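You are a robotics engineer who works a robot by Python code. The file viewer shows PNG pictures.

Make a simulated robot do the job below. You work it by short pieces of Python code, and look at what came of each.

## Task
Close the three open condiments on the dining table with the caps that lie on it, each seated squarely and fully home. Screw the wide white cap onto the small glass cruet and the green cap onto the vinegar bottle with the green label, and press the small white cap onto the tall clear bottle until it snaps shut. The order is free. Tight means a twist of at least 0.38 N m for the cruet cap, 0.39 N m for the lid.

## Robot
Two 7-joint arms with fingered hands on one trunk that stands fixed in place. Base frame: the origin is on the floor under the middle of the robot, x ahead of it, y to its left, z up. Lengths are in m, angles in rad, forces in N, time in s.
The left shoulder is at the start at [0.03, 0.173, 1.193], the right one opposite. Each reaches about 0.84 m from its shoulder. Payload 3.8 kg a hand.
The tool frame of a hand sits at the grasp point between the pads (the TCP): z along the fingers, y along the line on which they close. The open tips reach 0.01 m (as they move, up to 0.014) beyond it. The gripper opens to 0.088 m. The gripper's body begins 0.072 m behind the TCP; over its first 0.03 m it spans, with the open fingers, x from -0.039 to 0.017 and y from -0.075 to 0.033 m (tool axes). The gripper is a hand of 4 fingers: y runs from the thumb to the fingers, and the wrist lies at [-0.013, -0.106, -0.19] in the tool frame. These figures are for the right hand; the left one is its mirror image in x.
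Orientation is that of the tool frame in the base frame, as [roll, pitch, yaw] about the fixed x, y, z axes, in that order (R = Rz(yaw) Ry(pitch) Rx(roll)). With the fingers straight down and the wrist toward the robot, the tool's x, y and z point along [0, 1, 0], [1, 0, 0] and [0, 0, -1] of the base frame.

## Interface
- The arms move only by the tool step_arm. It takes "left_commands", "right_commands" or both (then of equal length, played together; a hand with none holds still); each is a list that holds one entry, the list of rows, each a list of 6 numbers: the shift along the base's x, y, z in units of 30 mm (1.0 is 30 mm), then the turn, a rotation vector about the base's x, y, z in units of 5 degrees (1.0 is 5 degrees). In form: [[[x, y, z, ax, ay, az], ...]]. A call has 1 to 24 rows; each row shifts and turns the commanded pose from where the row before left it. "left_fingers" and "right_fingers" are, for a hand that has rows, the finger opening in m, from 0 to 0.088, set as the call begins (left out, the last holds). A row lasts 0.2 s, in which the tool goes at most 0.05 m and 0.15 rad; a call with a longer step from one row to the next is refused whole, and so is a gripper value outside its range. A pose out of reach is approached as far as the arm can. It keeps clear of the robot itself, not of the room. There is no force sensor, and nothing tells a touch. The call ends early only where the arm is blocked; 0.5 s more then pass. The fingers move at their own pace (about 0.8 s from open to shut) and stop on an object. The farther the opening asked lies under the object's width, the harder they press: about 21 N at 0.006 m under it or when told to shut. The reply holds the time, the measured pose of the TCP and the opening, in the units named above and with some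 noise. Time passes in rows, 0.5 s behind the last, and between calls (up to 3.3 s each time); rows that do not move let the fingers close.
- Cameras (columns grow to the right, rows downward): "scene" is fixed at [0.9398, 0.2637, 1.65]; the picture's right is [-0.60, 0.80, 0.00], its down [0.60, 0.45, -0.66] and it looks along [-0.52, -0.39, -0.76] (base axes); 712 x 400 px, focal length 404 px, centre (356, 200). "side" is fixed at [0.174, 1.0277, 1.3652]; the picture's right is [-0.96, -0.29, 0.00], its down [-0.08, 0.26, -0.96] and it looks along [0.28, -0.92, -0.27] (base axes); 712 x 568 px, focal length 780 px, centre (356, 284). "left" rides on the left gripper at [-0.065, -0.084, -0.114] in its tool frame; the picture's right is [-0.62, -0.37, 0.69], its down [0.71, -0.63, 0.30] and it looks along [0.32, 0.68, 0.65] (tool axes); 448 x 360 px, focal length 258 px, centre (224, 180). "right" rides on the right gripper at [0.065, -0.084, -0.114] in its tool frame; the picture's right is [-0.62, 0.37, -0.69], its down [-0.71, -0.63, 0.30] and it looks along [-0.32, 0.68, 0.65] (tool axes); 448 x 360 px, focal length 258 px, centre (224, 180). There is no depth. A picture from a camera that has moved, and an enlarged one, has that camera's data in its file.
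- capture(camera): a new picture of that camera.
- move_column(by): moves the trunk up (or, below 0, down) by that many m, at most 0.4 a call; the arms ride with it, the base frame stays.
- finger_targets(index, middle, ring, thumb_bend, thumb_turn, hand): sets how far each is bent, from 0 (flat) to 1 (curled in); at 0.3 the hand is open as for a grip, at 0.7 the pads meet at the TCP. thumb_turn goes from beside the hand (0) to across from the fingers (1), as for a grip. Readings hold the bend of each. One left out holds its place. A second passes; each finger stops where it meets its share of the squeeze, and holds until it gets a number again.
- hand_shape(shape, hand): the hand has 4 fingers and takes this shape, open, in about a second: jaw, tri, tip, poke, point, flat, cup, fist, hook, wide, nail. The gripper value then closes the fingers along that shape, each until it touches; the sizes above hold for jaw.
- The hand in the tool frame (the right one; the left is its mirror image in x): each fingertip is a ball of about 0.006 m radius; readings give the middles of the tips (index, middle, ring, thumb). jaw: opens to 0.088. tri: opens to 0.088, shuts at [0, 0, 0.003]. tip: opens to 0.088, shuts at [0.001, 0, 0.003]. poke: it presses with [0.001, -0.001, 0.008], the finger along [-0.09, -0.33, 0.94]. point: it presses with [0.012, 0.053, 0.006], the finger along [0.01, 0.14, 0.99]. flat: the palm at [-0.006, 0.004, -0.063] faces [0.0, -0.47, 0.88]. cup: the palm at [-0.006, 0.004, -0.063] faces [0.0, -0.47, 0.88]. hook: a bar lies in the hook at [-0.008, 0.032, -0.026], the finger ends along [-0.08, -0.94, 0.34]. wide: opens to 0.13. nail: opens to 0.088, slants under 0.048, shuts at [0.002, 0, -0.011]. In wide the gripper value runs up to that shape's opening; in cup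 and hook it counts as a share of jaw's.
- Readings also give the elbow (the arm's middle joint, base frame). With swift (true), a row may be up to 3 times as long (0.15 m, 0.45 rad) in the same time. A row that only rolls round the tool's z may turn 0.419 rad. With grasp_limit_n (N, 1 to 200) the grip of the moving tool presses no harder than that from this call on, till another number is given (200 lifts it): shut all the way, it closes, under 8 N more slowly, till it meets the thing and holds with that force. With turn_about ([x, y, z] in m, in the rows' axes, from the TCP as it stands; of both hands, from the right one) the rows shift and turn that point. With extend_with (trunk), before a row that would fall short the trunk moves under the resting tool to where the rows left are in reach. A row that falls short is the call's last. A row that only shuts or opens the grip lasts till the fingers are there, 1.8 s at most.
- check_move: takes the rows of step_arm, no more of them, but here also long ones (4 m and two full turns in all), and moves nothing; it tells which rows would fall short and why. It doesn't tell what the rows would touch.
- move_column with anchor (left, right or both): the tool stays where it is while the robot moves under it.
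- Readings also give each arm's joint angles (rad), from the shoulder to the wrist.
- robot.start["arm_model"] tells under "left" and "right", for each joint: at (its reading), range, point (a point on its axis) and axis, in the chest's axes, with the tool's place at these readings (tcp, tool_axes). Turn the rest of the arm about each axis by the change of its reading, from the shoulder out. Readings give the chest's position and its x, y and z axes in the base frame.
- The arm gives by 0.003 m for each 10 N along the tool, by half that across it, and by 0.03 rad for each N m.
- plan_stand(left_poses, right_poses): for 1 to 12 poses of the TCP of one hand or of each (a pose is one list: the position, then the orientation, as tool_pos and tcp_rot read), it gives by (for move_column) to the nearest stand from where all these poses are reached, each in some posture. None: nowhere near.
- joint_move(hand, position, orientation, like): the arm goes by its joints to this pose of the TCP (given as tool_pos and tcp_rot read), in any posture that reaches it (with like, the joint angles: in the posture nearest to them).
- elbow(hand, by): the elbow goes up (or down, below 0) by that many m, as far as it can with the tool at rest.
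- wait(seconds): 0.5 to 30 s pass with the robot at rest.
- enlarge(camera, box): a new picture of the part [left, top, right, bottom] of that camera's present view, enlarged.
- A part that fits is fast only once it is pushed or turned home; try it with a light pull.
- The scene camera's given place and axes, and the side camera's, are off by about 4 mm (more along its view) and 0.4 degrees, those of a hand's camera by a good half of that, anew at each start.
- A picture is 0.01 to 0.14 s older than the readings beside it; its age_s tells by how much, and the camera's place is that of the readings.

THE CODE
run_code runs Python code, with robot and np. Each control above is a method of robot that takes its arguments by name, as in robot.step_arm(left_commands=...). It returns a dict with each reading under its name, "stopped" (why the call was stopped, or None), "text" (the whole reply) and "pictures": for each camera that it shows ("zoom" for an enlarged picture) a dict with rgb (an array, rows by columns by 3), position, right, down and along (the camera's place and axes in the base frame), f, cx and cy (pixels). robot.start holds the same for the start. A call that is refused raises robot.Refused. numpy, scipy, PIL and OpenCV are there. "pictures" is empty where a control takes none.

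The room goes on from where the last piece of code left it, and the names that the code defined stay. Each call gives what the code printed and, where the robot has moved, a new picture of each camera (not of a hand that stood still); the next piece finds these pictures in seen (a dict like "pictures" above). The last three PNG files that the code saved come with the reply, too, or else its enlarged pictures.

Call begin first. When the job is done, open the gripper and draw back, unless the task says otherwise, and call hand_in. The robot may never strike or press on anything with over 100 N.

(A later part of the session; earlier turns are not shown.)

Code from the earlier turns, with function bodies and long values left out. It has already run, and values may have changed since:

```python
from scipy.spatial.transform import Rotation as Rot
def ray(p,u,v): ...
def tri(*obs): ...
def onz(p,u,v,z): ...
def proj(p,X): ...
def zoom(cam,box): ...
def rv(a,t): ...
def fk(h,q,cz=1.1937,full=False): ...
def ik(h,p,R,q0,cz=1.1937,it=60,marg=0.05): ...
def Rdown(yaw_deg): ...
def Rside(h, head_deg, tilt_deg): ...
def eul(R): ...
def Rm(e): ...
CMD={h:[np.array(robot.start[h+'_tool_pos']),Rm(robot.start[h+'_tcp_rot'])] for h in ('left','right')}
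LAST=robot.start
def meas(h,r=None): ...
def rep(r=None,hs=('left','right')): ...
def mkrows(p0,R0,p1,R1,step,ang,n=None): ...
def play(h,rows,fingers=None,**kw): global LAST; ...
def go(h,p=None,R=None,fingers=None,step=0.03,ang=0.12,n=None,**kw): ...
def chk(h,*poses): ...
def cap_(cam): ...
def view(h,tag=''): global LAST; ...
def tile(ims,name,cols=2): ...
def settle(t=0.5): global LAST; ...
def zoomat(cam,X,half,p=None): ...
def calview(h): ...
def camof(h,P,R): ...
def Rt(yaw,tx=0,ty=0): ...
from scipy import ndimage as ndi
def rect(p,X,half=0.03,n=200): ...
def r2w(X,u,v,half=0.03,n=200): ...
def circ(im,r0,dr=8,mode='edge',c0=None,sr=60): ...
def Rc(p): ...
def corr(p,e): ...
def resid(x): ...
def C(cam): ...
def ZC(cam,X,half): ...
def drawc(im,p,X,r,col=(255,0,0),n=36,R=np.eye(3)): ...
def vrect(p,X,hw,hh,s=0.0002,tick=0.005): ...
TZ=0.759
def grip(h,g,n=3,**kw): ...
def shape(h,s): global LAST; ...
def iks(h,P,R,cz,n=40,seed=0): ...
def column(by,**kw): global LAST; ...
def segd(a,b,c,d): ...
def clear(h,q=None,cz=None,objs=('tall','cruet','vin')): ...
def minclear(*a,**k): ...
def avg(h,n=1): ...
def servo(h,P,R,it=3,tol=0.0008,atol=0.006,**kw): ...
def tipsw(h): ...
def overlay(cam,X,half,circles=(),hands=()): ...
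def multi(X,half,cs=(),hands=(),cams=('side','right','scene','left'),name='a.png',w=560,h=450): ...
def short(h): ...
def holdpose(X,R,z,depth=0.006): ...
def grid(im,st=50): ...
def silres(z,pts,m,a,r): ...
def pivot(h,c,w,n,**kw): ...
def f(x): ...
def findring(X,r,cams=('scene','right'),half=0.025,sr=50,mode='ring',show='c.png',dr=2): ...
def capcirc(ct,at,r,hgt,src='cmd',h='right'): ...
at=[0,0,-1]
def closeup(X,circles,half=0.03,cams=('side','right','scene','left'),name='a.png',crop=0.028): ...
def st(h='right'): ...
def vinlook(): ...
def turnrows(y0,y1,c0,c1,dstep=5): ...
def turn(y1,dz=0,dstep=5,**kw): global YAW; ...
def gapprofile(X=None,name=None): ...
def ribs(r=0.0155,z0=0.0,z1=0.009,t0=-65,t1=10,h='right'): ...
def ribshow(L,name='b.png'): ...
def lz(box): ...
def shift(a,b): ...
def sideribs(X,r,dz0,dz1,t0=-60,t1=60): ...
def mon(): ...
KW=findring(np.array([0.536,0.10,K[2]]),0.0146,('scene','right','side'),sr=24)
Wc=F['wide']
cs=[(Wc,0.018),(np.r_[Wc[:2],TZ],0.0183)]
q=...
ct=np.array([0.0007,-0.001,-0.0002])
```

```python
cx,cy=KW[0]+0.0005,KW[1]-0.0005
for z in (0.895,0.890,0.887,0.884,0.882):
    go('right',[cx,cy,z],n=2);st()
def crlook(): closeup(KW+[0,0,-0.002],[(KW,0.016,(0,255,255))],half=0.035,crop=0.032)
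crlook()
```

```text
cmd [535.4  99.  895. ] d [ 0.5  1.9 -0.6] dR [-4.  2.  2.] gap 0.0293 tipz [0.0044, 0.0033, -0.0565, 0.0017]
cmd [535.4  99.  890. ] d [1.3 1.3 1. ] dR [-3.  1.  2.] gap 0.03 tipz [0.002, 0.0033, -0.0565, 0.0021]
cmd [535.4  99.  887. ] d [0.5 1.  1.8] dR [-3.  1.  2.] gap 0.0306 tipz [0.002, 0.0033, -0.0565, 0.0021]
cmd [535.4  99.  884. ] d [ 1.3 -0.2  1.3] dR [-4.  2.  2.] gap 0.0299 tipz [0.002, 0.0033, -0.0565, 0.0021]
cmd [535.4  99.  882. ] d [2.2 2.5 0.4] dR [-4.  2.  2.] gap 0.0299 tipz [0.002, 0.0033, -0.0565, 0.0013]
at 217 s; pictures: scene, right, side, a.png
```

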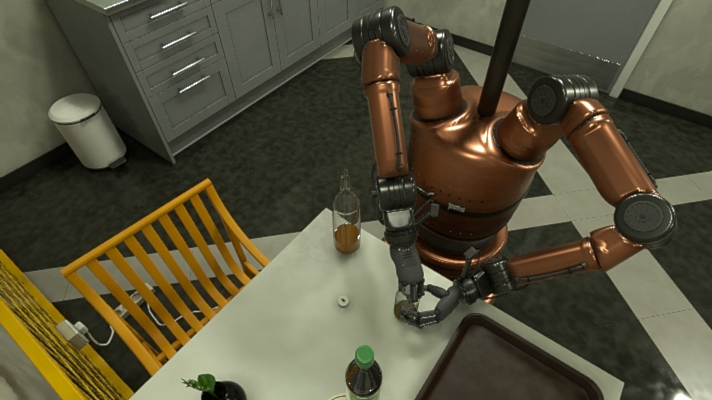

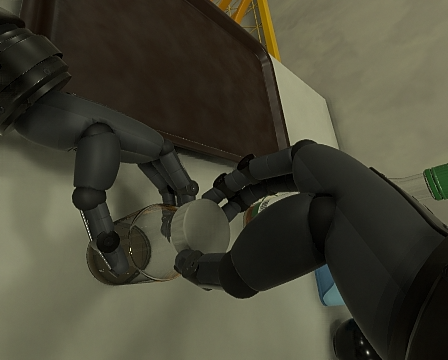

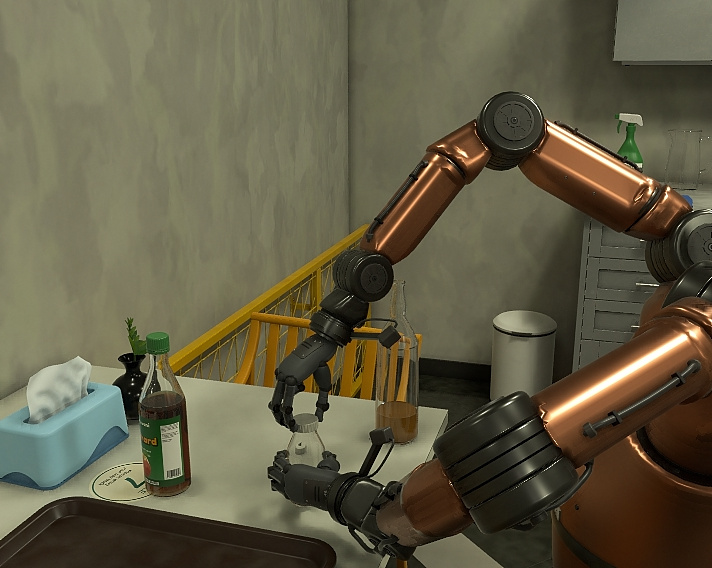

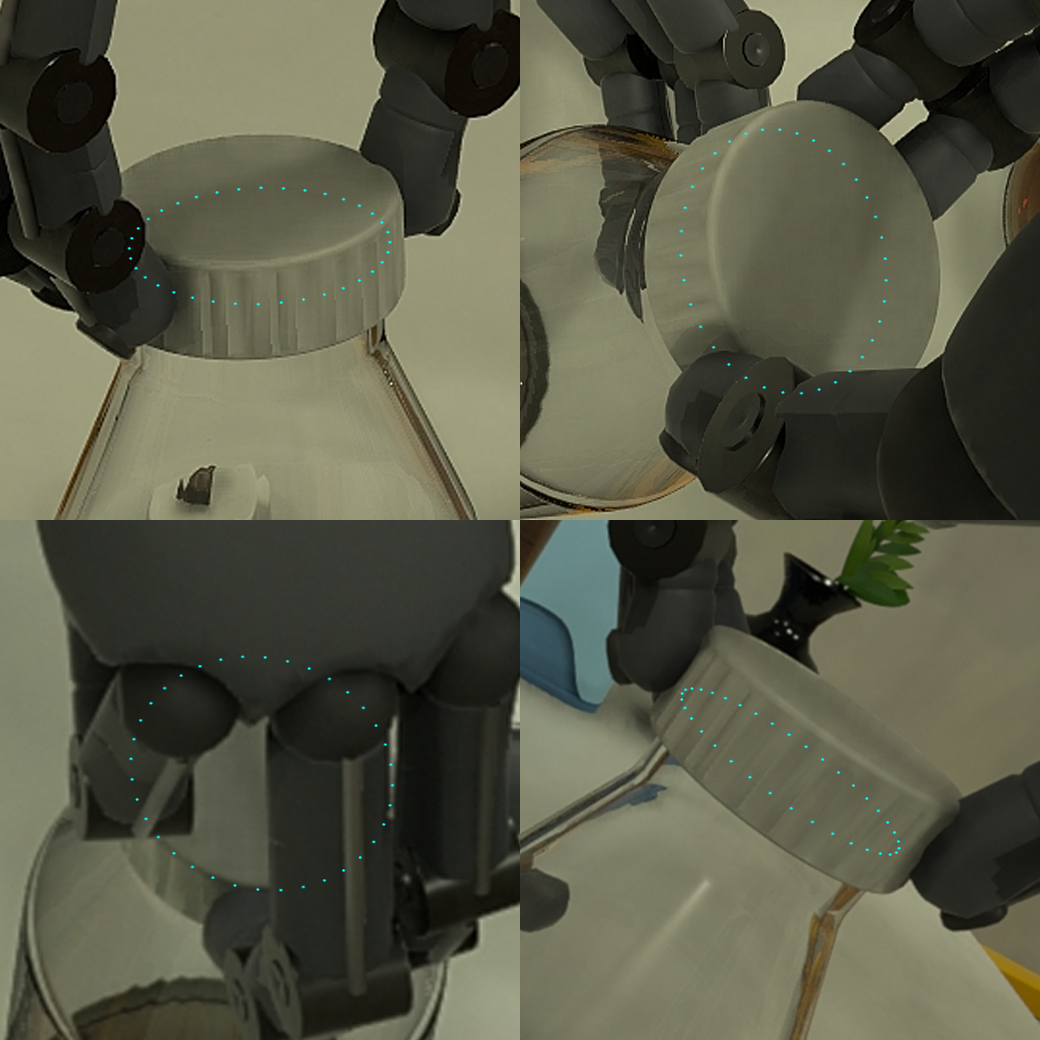

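```python
def capz(X,r=0.0183,show=False):
    # height of the cap's front lower edge and rear upper edge, from the side camera
    z=ZC('side',X,0.03);im=vrect(z,X,0.026,0.024,0.0001,0.002)
    g=ndi.gaussian_filter1d(im[:,250:300].astype(float).mean((1,2)),2);d=np.gradient(g)
    el=np.arctan2(z['position'][2]-X[2],np.linalg.norm((z['position']-X)[:2]))
    lo=270+np.argmax(d[270:420]);zl=X[2]-(lo-240)*1e-4+r*np.tan(el)
    print('   cap bottom z',round(zl,4));return im
ims=[capz(KW)]
for z in (0.8805,0.879,0.878):
    go('right',[cx,cy,z],n=2);st();ims.append(capz(KW))
tile(ims,'a.png')
```

```text
cap bottom z 0.8714
cmd [535.4  99.  880.5] d [1.9 2.4 2.5] dR [-3.  1.  2.] gap 0.0299 tipz [0.002, 0.0033, -0.0565, 0.0025]
   cap bottom z 0.8708
cmd [535.4  99.  879. ] d [1.2 1.4 1.9] dR [-1. -2.  3.] gap 0.0298 tipz [0.002, 0.0033, -0.0565, 0.0022]
   cap bottom z 0.871
cmd [535.4  99.  878. ] d [1.7 1.9 3.9] dR [-1. -2.  3.] gap 0.0298 tipz [0.002, 0.0033, -0.0565, 0.0022]
   cap bottom z 0.8707
at 219 s; pictures: scene, side, a.png
```

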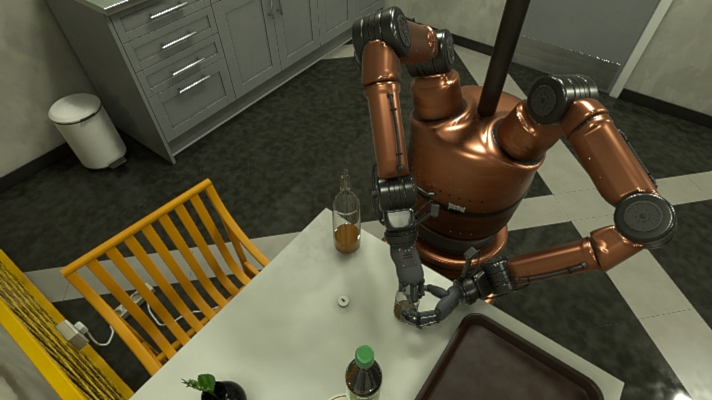

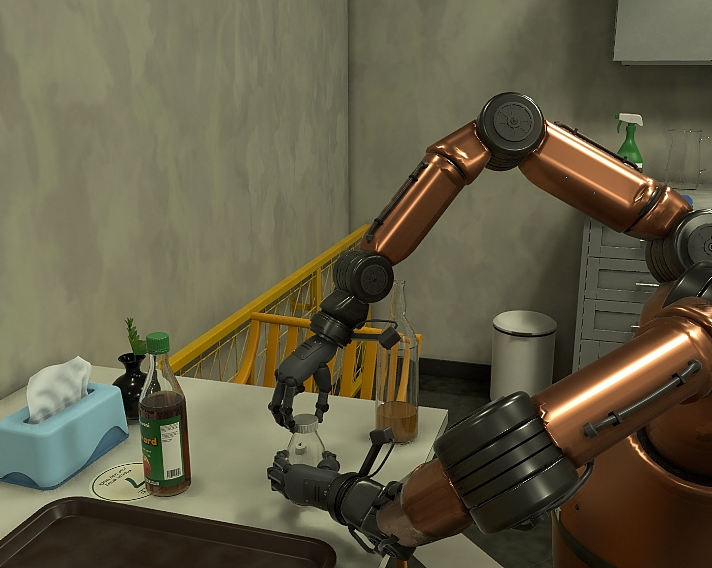

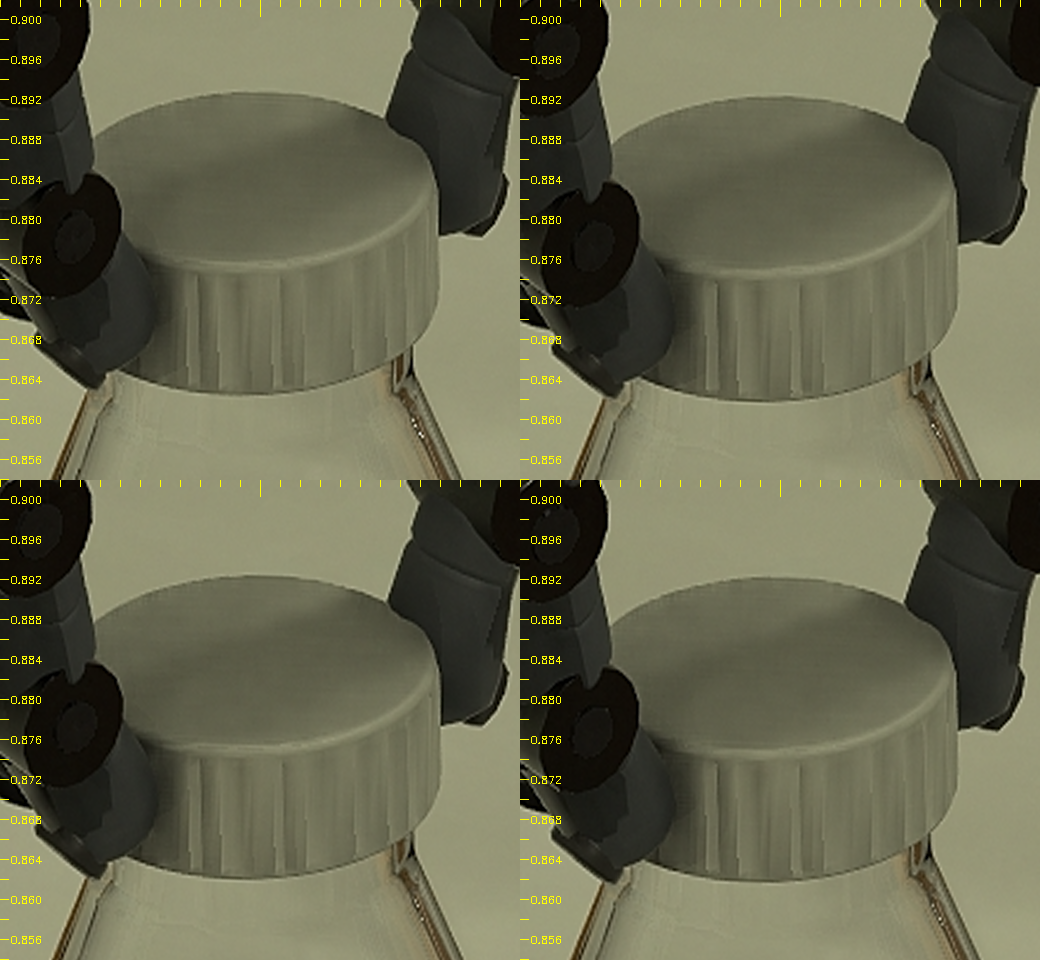

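```python
go('right',[cx,cy,0.8795],n=2);ims=[]
for y in (20,-10,-45):
    turn(y,-0.0002);ims.append(capz(KW));st('left')
grip('right',0.055);ims.append(capz(KW))
tile(ims,'a.png')
```

```text
yaw 20 cmd [535.4  99.  879.3] d [0.9 1.6 1.4] dR [-1. -4.  2.] gap 0.0297 tipz [0.002, 0.0032, -0.0565, 0.0013]
   cap bottom z 0.8703
cmd [535. 100. 826.] d [ 0.3  0.5 -0.2] dR [ 6.  1. -6.] gap 0.0421 tipz [0.0032, 0.0029, -0.0004, 0.0027]
yaw -10 cmd [535.4  99.  879.1] d [0.7 2.1 1.5] dR [-2. -8. -3.] gap 0.0288 tipz [0.0038, 0.0032, -0.0565, 0.0013]
   cap bottom z 0.8697
cmd [535. 100. 826.] d [ 0.4  1.  -0.2] dR [ 6.  1. -6.] gap 0.0421 tipz [0.0032, 0.0029, -0.0004, 0.0027]
yaw -45 cmd [535.4  99.  878.9] d [0.7 1.8 1.6] dR [-1. -4. -0.] gap 0.0288 tipz [0.0038, 0.0028, -0.0565, 0.0027]
   cap bottom z 0.8696
cmd [535. 100. 826.] d [ 0.6  0.9 -0.3] dR [ 7. -1. -6.] gap 0.0423 tipz [0.0032, 0.0029, -0.0004, 0.0023]
right gap 0.0557 bend [0.44, 0.45, 0.95, 0.45, 0.99] tips [[0.008, 0.0344, 0.0046], [-0.0075, 0.0345, 0.0032], [-0.0205, -0.0063, -0.0471], [0.0004, -0.0341, 0.0024]]
   cap bottom z 0.8696
at 226 s; pictures: scene, right, side, a.png
```

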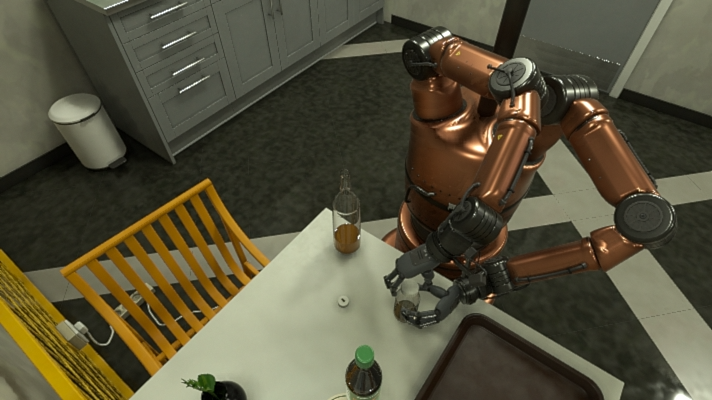

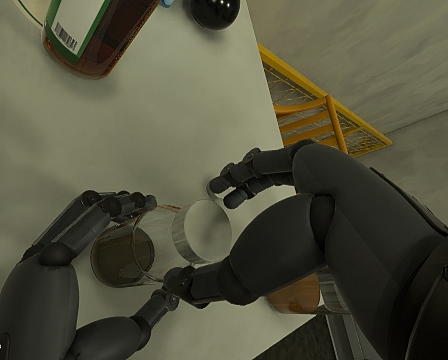

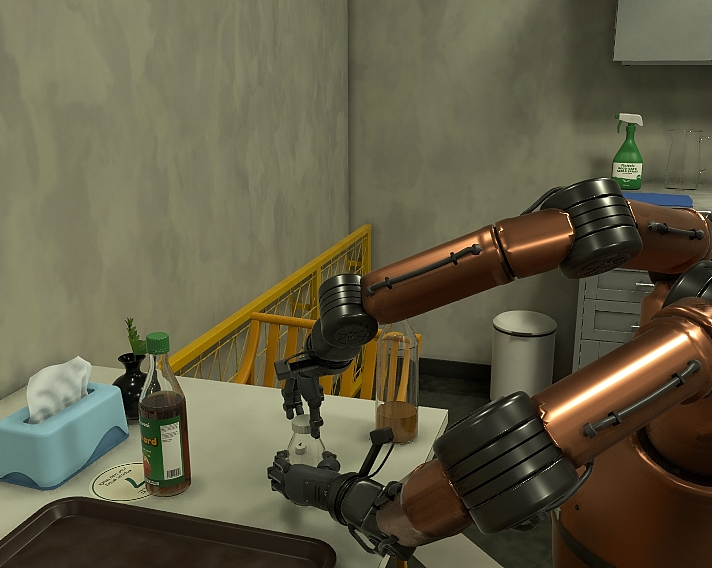

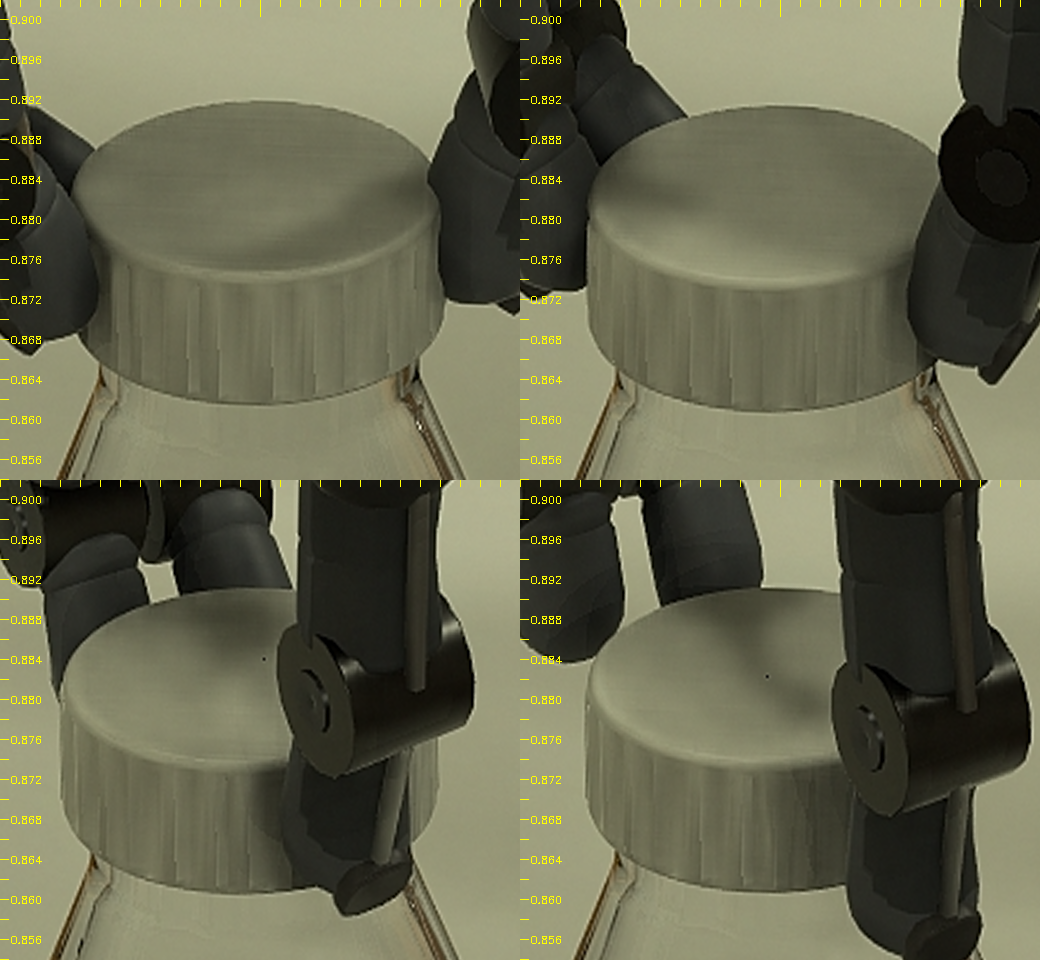

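```python
turn(55,0,dstep=8);print(minclear('right',objs=('tall',)))
go('right',[cx-0.0005,cy-0.0005,0.8783],n=1)
BG=[160,20,280,130]
bg0=lz(BG);L0=meas('left')[1]
grip('right',0.0,n=4,grasp_limit_n=200);st()
def mon2():
    w=Rot.from_matrix(meas('left')[1]@L0.T).as_rotvec()*1000;print('    bg',shift(bg0,lz(BG)).round(1),'Ldr',w.round(0),'Lgap',LAST['left_finger_gap']);return w[2]
ims=[]
for y in (30,5,-20,-45):
    turn(y,-0.0002);w=mon2();ims.append(capz(KW))
    if w<-8: break
tile(ims,'a.png')
```

```text
yaw 55 cmd [535.4  99.  878.9] d [0.2 1.  3.1] dR [ 1.  4. -1.] gap 0.0554 tipz [0.0046, 0.0032, -0.0471, 0.0024]
[(('tall', 'fore'), np.float64(0.062)), (('tall', 'wrist'), np.float64(0.084)), (('tall', 'cam'), np.float64(0.142))]
right gap 0.0275 bend [0.57, 0.57, 1.0, 0.55, 1.0] tips [[0.0068, 0.0203, 0.0034], [-0.0067, 0.0198, 0.0033], [-0.0212, -0.0042, -0.0537], [-0.0002, -0.0215, 0.0015]]
cmd [534.9  98.5 878.3] d [1.  2.6 1.7] dR [ 0.  5. -2.] gap 0.0275 tipz [0.0034, 0.0033, -0.0537, 0.0015]
yaw 30 cmd [534.9  98.5 878.1] d [1.  2.2 1.9] dR [ 5.  4. -0.] gap 0.0263 tipz [0.0026, 0.0029, -0.0552, 0.0015]
    bg [-0.7 -0.5] Ldr [-1.  0. -1.] Lgap 0.042
   cap bottom z 0.8698
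yaw 5 cmd [534.9  98.5 877.9] d [0.4 2.3 0.9] dR [-1.  2. -0.] gap 0.0262 tipz [0.0026, 0.0029, -0.0552, 0.0015]
    bg [-1.9 -0.8] Ldr [-2.  2. -1.] Lgap 0.042
   cap bottom z 0.8691
yaw -20 cmd [534.9  98.5 877.7] d [0.6 1.8 0.9] dR [ 3. -0. -3.] gap 0.0262 tipz [0.0036, 0.0029, -0.0552, 0.0015]
    bg [-1.4 -1.8] Ldr [-2.  2. -1.] Lgap 0.042
   cap bottom z 0.8692
yaw -45 cmd [534.9  98.5 877.5] d [0.3 2.  0.8] dR [-1.  0. -3.] gap 0.0262 tipz [0.0036, 0.0029, -0.0552, 0.0015]
    bg [-1.4 -2.1] Ldr [-2.  2. -1.] Lgap 0.0416
   cap bottom z 0.8691
at 238 s; pictures: scene, right, side, a.png
```

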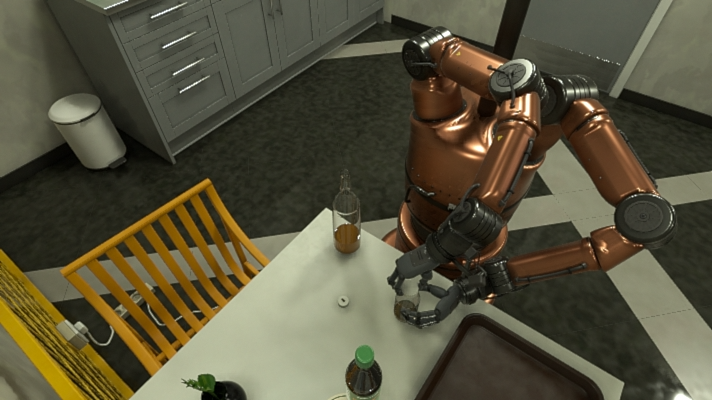

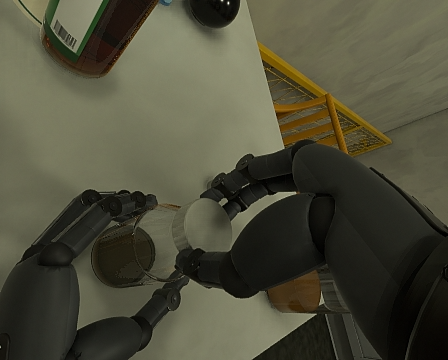

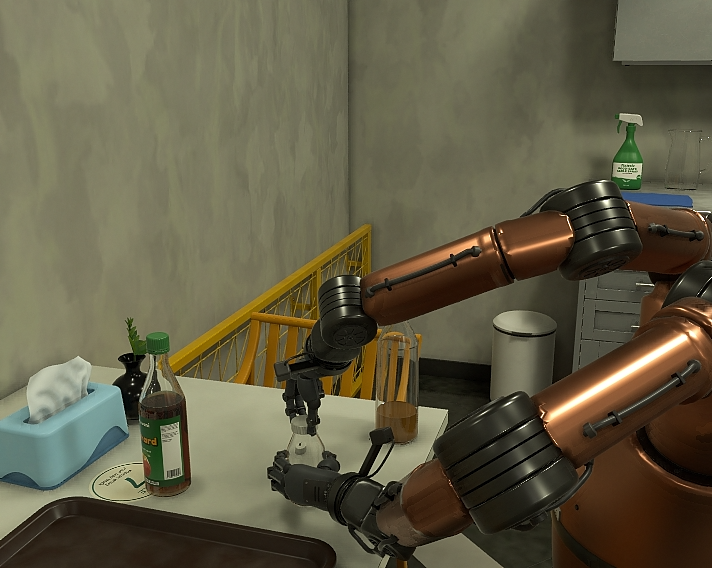

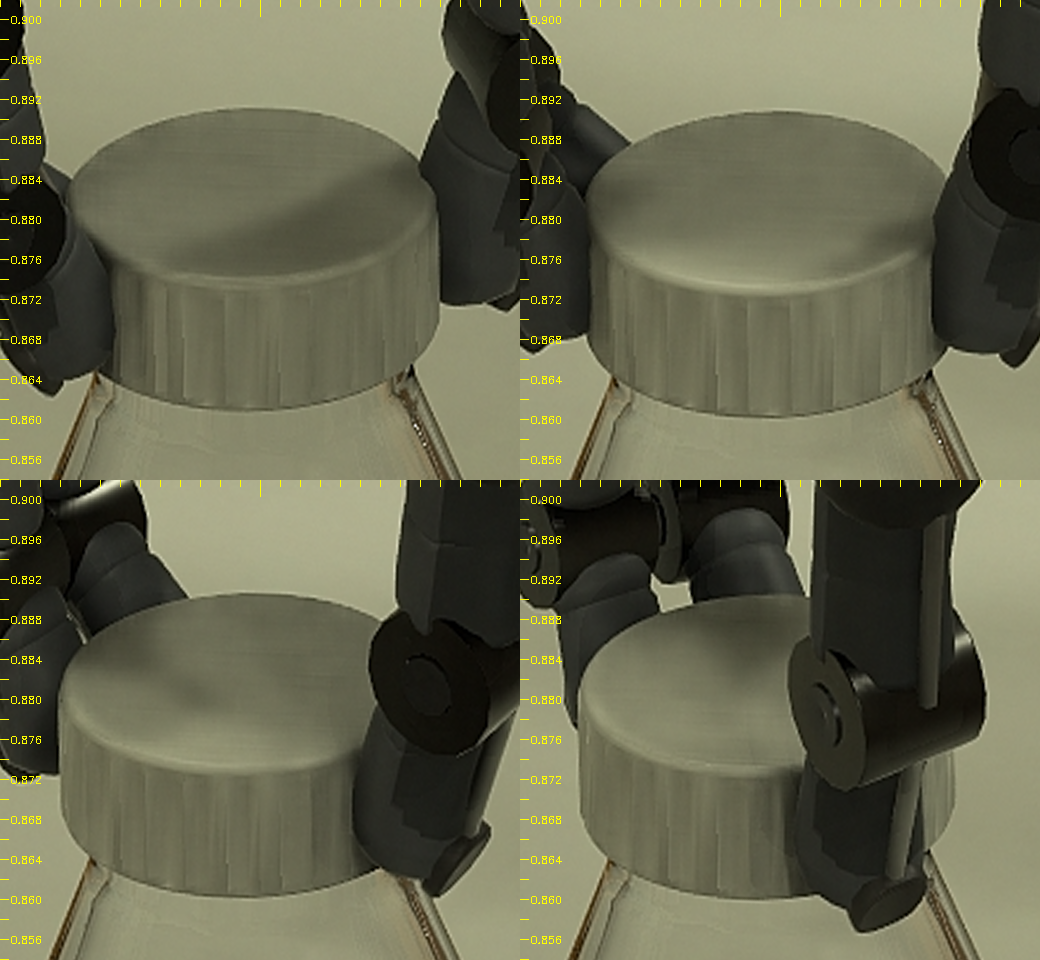

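```python
grip('right',0.055);turn(55,0,dstep=8)
go('right',[cx-0.0005,cy-0.0005,0.8776],n=1)
bg0=lz(BG);L0=meas('left')[1]
grip('right',0.0,n=4);st();mon2()
y=55;w=0
while y>-45 and w>-16:
    y-=10 if w>-3.5 else 4
    turn(y,-0.00005,dstep=3);w=mon2()
tile([capz(KW)],'b.png',1);crlook()
```

```text
right gap 0.057 bend [0.45, 0.45, 0.95, 0.44, 0.99] tips [[0.0073, 0.0328, 0.0048], [-0.0082, 0.0337, 0.0032], [-0.0207, -0.0055, -0.0467], [-0.0006, -0.0347, 0.0031]]
yaw 55 cmd [534.9  98.5 877.5] d [1.5 1.4 2.7] dR [-1.  2.  1.] gap 0.057 tipz [0.0048, 0.0032, -0.0467, 0.0031]
right gap 0.025 bend [0.58, 0.58, 1.0, 0.56, 1.0] tips [[0.0082, 0.0197, 0.003], [-0.0079, 0.0192, 0.0031], [-0.0215, -0.0051, -0.0525], [-0.0001, -0.0222, 0.0033]]
cmd [534.9  98.5 877.6] d [0.6 0.9 1.9] dR [ 3.  3. -3.] gap 0.025 tipz [0.003, 0.0031, -0.0525, 0.0033]
    bg [0.6 0.8] Ldr [0. 0. 0.] Lgap 0.0417
yaw 45 cmd [534.9  98.5 877.6] d [1.3 2.7 1.5] dR [-2.  0. -0.] gap 0.0247 tipz [0.003, 0.0031, -0.0546, 0.0017]
    bg [0.3 0.3] Ldr [ 1.  0. -1.] Lgap 0.0416
yaw 35 cmd [534.9  98.5 877.5] d [1.6 0.9 2.2] dR [ 1.  2. -2.] gap 0.0247 tipz [0.003, 0.0031, -0.0546, 0.0028]
    bg [-1.7 -0.6] Ldr [ 1.  0. -1.] Lgap 0.0416
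yaw 25 cmd [534.9  98.5 877.5] d [2.  1.4 2.2] dR [2. 0. 1.] gap 0.0241 tipz [0.003, 0.0031, -0.0546, 0.002]
    bg [-0.2 -0.4] Ldr [ 1.  0. -1.] Lgap 0.0417
yaw 15 cmd [534.9  98.5 877.4] d [2.8 1.7 2.3] dR [-1.  0.  3.] gap 0.0241 tipz [0.003, 0.0031, -0.0546, 0.002]
    bg [-2.4 -1. ] Ldr [ 1.  0. -1.] Lgap 0.0417
yaw 5 cmd [534.9  98.5 877.4] d [2.4 1.8 2.3] dR [-5. -3.  3.] gap 0.0236 tipz [0.0027, 0.0031, -0.0546, 0.0033]
    bg [-3.3 -1.8] Ldr [ 1.  0. -1.] Lgap 0.0417
yaw -5 cmd [534.9  98.5 877.3] d [0.9 1.3 1.9] dR [-6. -1.  0.] gap 0.0238 tipz [0.0027, 0.0021, -0.0546, 0.0015]
    bg [-3. -2.] Ldr [ 1.  0. -1.] Lgap 0.0417
yaw -15 cmd [534.9  98.5 877.3] d [1.3 1.1 1.9] dR [-3. -2.  9.] gap 0.0236 tipz [0.0034, 0.0041, -0.0546, 0.0016]
    bg [-4.9 -3.2] Ldr [ 0.  0. -3.] Lgap 0.0417
yaw -25 cmd [534.9  98.5 877.2] d [1.4 1.2 2. ] dR [-3. -6.  9.] gap 0.0233 tipz [0.0034, 0.0043, -0.0546, 0.0016]
    bg [-7.  -4.6] Ldr [  1.   3. -10.] Lgap 0.0415
yaw -29 cmd [534.9  98.5 877.2] d [1.3 0.8 2. ] dR [-5. -3. 10.] gap 0.0226 tipz [0.0034, 0.0034, -0.0546, 0.0016]
    bg [-7.7 -5.5] Ldr [  1.   3. -11.] Lgap 0.0415
yaw -33 cmd [534.9  98.5 877.1] d [1.7 1.4 2.5] dR [ 2. -2.  7.] gap 0.0226 tipz [0.0034, 0.0034, -0.0546, 0.0023]
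    bg [-8.4 -6.9] Ldr [ -1.   2. -14.] Lgap 0.0417
yaw -37 cmd [534.9  98.5 877.1] d [2.4 2.1 2.9] dR [-1. -3. 13.] gap 0.0231 tipz [0.0034, 0.003, -0.0546, 0.0023]
    bg [-9.1 -7.2] Ldr [  0.   3. -15.] Lgap 0.0423
yaw -41 cmd [534.9  98.5 877. ] d [2.2 1.8 2.8] dR [-2. -4. 19.] gap 0.0231 tipz [0.0034, 0.003, -0.0546, 0.0021]
    bg [-10.3  -8.3] Ldr [  0.   3. -16.] Lgap 0.0424
yaw -45 cmd [534.9  98.5 877. ] d [2.2 1.7 2.7] dR [-4. -3. 12.] gap 0.0233 tipz [0.0029, 0.0045, -0.0546, 0.0015]
    bg [-12.8  -5.5] Ldr [  2.   1. -15.] Lgap 0.0425
   cap bottom z 0.8838
at 260 s; pictures: scene, right, side, b.png, a.png
```

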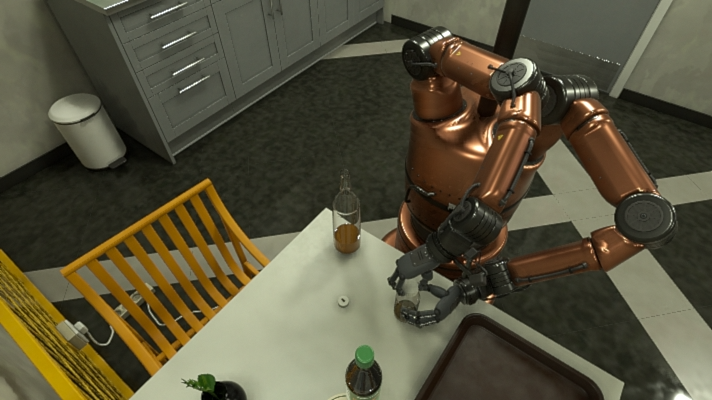

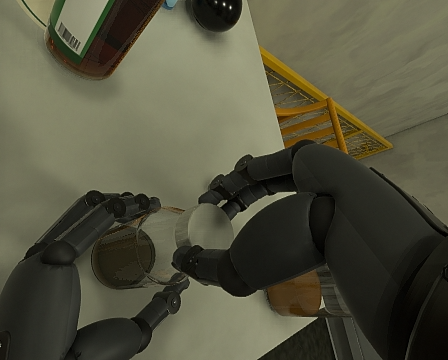

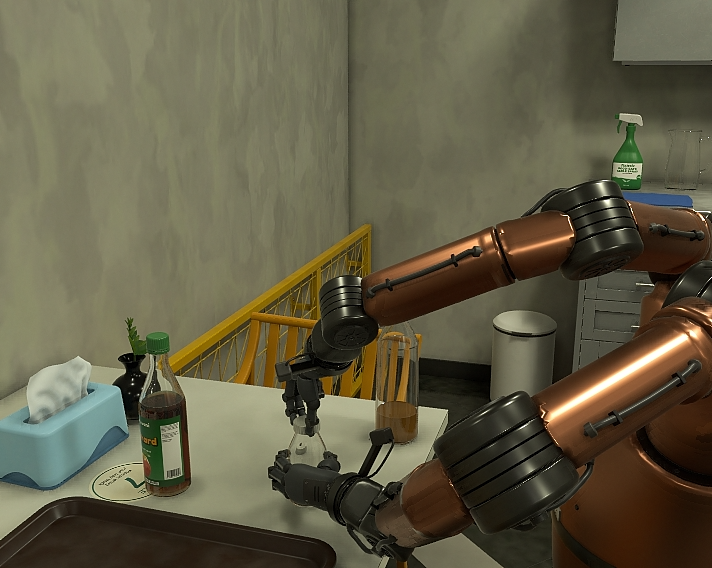

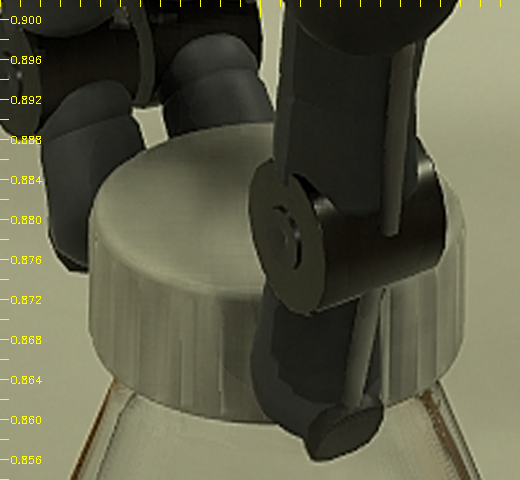

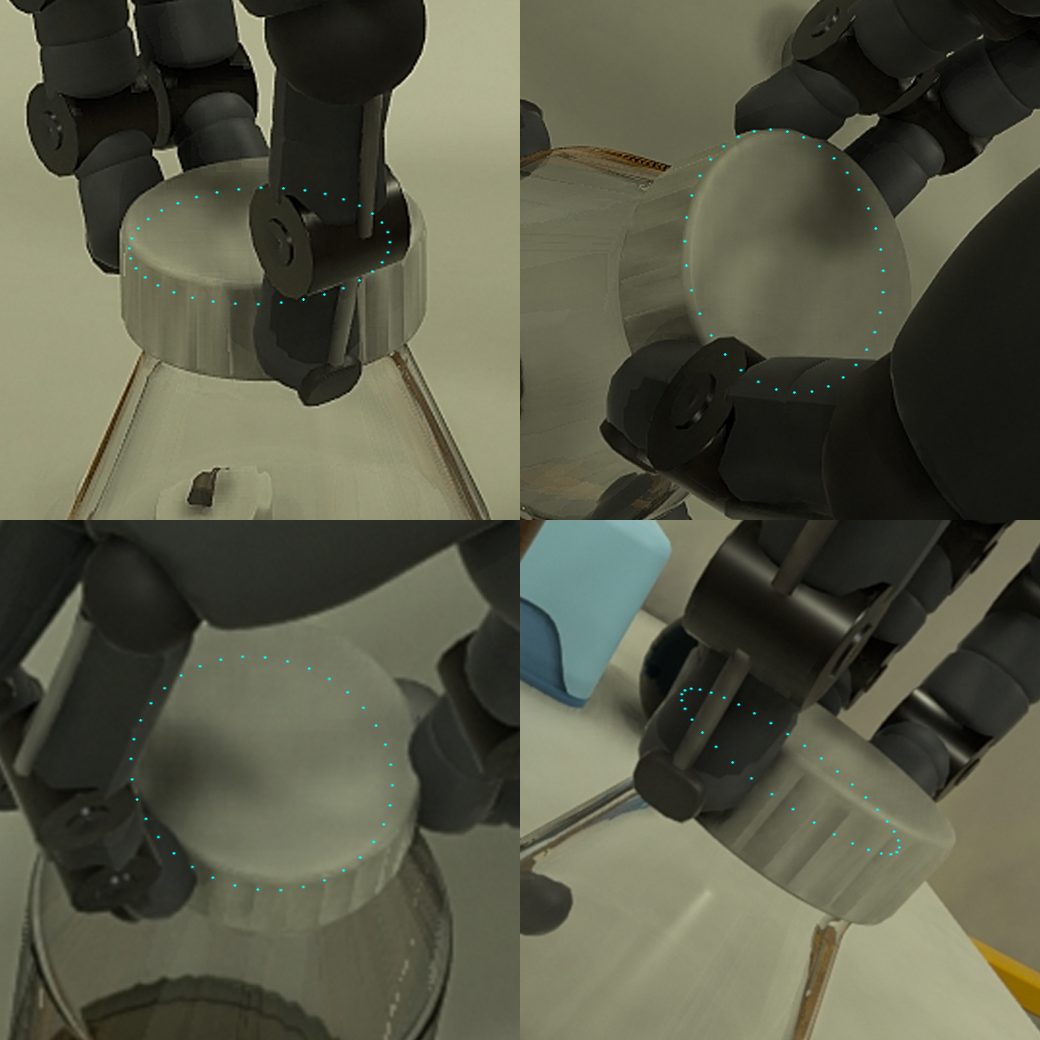

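```python
grip('right',0.055);mon2();turn(25,0,dstep=8)
KC=findring(np.r_[KW[:2],0.8805],0.018,('right',),mode='edge',sr=20,dr=0,show='c.png')
go('right',[cx-0.0015,cy-0.0005,0.8765],n=1);st()
bg0=lz(BG);L0=meas('left')[1]
grip('right',0.0,n=4);st();mon2()
y=25;w=0;L2=[]
while y>-10 and w>-19:
    y-=3
    turn(y,0,dstep=3);w=mon2();L2.append(sideribs(np.r_[KC[:2],0.8805],0.0183,-0.010,-0.003))
ribshow(L2,'b.png');print(LAST['right_fingertips']);crlook()
```

```text
right gap 0.0545 bend [0.45, 0.45, 0.95, 0.46, 0.99] tips [[0.0077, 0.0337, 0.0035], [-0.0072, 0.0341, 0.0034], [-0.0208, -0.0067, -0.0477], [0.0001, -0.035, 0.0021]]
    bg [-2.6 -1. ] Ldr [1. 0. 1.] Lgap 0.0424
yaw 25 cmd [534.9  98.5 877. ] d [1.4 2.7 2. ] dR [-4.  2. -1.] gap 0.0545 tipz [0.0035, 0.0034, -0.0477, 0.0021]
right [0.5347 0.0994 0.8805] 36.1
cmd [533.9  98.5 876.5] d [0.8 0.5 2.3] dR [-4.  2. -1.] gap 0.0545 tipz [0.0035, 0.0034, -0.0477, 0.0021]
right gap 0.026 bend [0.58, 0.58, 0.99, 0.55, 1.0] tips [[0.0084, 0.0194, 0.0025], [-0.007, 0.0199, 0.0028], [-0.0215, -0.006, -0.0516], [0.0008, -0.0217, 0.0021]]
cmd [533.9  98.5 876.5] d [0.9 0.4 2. ] dR [-3.  2. -1.] gap 0.026 tipz [0.0025, 0.0028, -0.0516, 0.0021]
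    bg [2.1 0.1] Ldr [-1.  2.  0.] Lgap 0.0415
yaw 22 cmd [533.9  98.5 876.5] d [0.8 0.6 2.2] dR [1. 3. 1.] gap 0.0253 tipz [0.0025, 0.0028, -0.0546, 0.0022]
    bg [ 1.3 -0.5] Ldr [-2.  3. -2.] Lgap 0.0416
yaw 19 cmd [533.9  98.5 876.5] d [1.  2.6 2. ] dR [1. 3. 5.] gap 0.0243 tipz [0.0025, 0.0032, -0.0548, 0.0022]
    bg [ 0.9 -0.8] Ldr [-2.  3. -4.] Lgap 0.0416
yaw 16 cmd [533.9  98.5 876.5] d [1.5 2.2 2. ] dR [1. 2. 9.] gap 0.0247 tipz [0.0025, 0.0032, -0.0548, 0.0021]
    bg [-0.6 -2.1] Ldr [-1.  2. -5.] Lgap 0.0417
yaw 13 cmd [533.9  98.5 876.5] d [2.1 2.2 2.5] dR [2. 1. 7.] gap 0.0237 tipz [0.0026, 0.0032, -0.0548, 0.0021]
    bg [-3.  -3.5] Ldr [ 1.  1. -7.] Lgap 0.0417
yaw 10 cmd [533.9  98.5 876.5] d [1.7 2.7 2.4] dR [-1. -1.  7.] gap 0.0237 tipz [0.0034, 0.0024, -0.0548, 0.0021]
    bg [-3.9 -3.2] Ldr [ -2.   2. -11.] Lgap 0.0414
yaw 7 cmd [533.9  98.5 876.5] d [0.7 3.2 3.2] dR [-0.  1. 15.] gap 0.0245 tipz [0.0017, 0.0035, -0.0548, 0.0021]
    bg [-5.8 -3.5] Ldr [ -2.   2. -13.] Lgap 0.0412
yaw 4 cmd [533.9  98.5 876.5] d [0.9 3.  3.3] dR [ 2. -3. 13.] gap 0.0245 tipz [0.0017, 0.0035, -0.0548, 0.0021]
    bg [-8.1 -4.5] Ldr [ -3.  -1. -13.] Lgap 0.0412
yaw 1 cmd [533.9  98.5 876.5] d [0.7 3.3 3.1] dR [ 2. -3. 17.] gap 0.0242 tipz [0.0017, 0.0041, -0.0548, 0.0015]
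    bg [-8.6 -5.1] Ldr [ -3.  -1. -13.] Lgap 0.0412
yaw -2 cmd [533.9  98.5 876.5] d [1.1 3.1 3.3] dR [ 2. -2. 17.] gap 0.0244 tipz [0.0028, 0.0043, -0.0548, 0.002]
    bg [-10.2  -5.1] Ldr [ -0.   1. -14.] Lgap 0.0412
yaw -5 cmd [533.9  98.5 876.5] d [1.6 2.2 3.5] dR [ 5. -5. 15.] gap 0.0246 tipz [0.0028, 0.0043, -0.0548, 0.002]
    bg [-12.2  -5.5] Ldr [  0.  -1. -15.] Lgap 0.0412
yaw -8 cmd [533.9  98.5 876.5] d [3.4 2.4 3.3] dR [ 5. -3.  1.] gap 0.0131 tipz [0.0011, 0.0021, -0.0548, -0.0053]
    bg [-13.    2.1] Ldr [ 0. -7. -8.] Lgap 0.0413
yaw -11 cmd [533.9  98.5 876.5] d [3.2 3.6 4.2] dR [  5. -11.   2.] gap 0.0065 tipz [0.0035, 0.003, -0.0548, -0.0031]
    bg [-13.2   0. ] Ldr [  2.  -6. -10.] Lgap 0.0422
[[0.0082, 0.007, 0.0035], [-0.0101, 0.0079, 0.003], [-0.0216, -0.0028, -0.0548], [0.0107, 0.0024, -0.0031]]
at 274 s; pictures: scene, right, side, c.png, b.png, a.png
```

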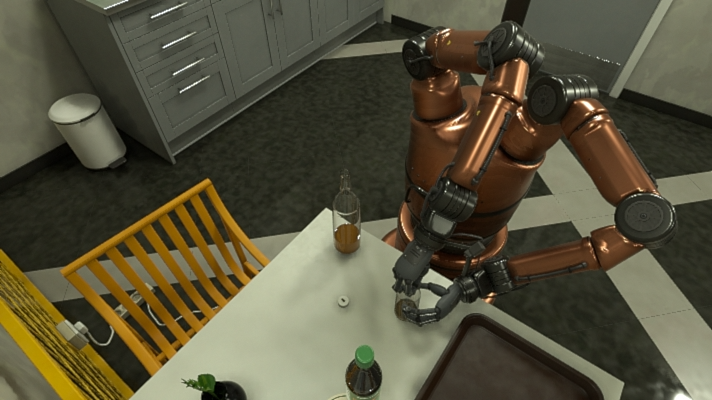

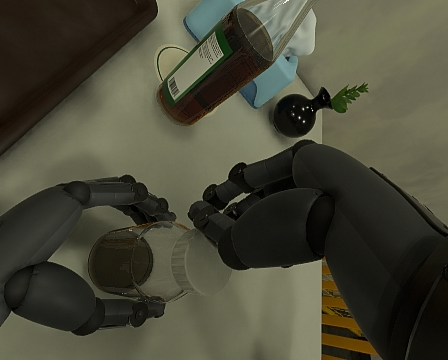

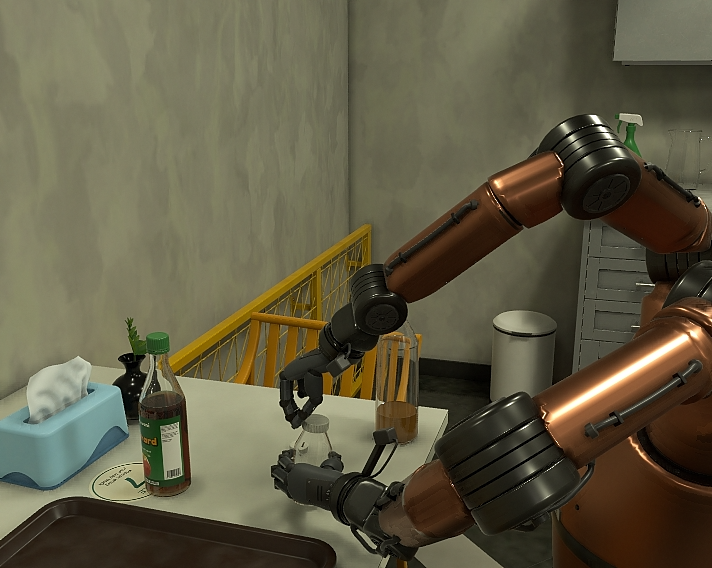

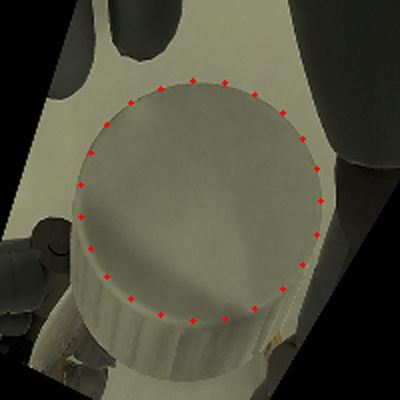

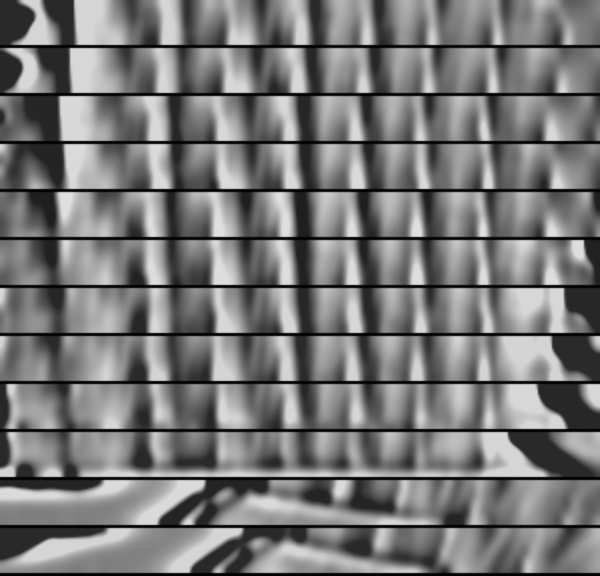

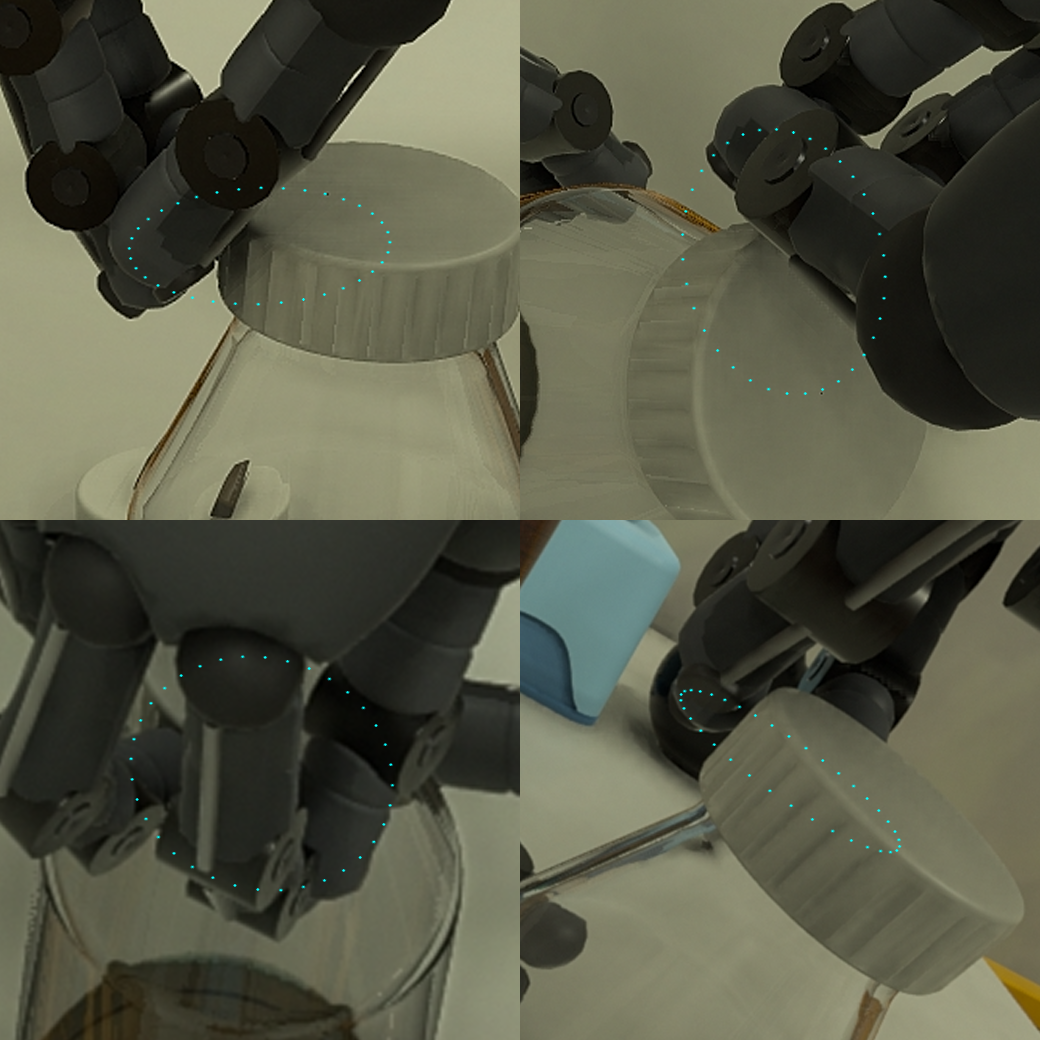

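```python
go('right',CMD['right'][0]+[0.003,0,0.012],step=0.004,grasp_limit_n=4);go('right',CMD['right'][0]+[0,0,0.04],step=0.012);grip('right',0.05,grasp_limit_n=200)
go('right',[0.54,0.06,0.99],Rdown(10));st('left');print(LAST['left_fingertips'])
X=np.r_[KW[:2],0.825]
zs=[ZC(c,X,0.08) for c in ('side','right','scene','left')]
tile([grid(zs[0]['rgb']),grid(zs[1]['rgb']),grid(zs[2]['rgb']),grid(zs[3]['rgb'])],'a.png')
```

```text
right gap 0.0494 bend [0.47, 0.48, 0.95, 0.48, 1.0] tips [[0.0067, 0.0309, 0.0041], [-0.0073, 0.031, 0.0032], [-0.0213, -0.0062, -0.0466], [0.0007, -0.0313, 0.0037]]
cmd [535. 100. 826.] d [ 0.3  0.6 -0.8] dR [ 6. -0. -5.] gap 0.0415 tipz [0.0028, 0.0029, 0.0005, 0.0031]
[[-0.0046, 0.0282, 0.0028], [0.0103, 0.0287, 0.0029], [0.023, 0.0285, 0.0005], [0.0017, -0.0318, 0.0031]]
at 280 s; pictures: scene, right, left, side, a.png
```

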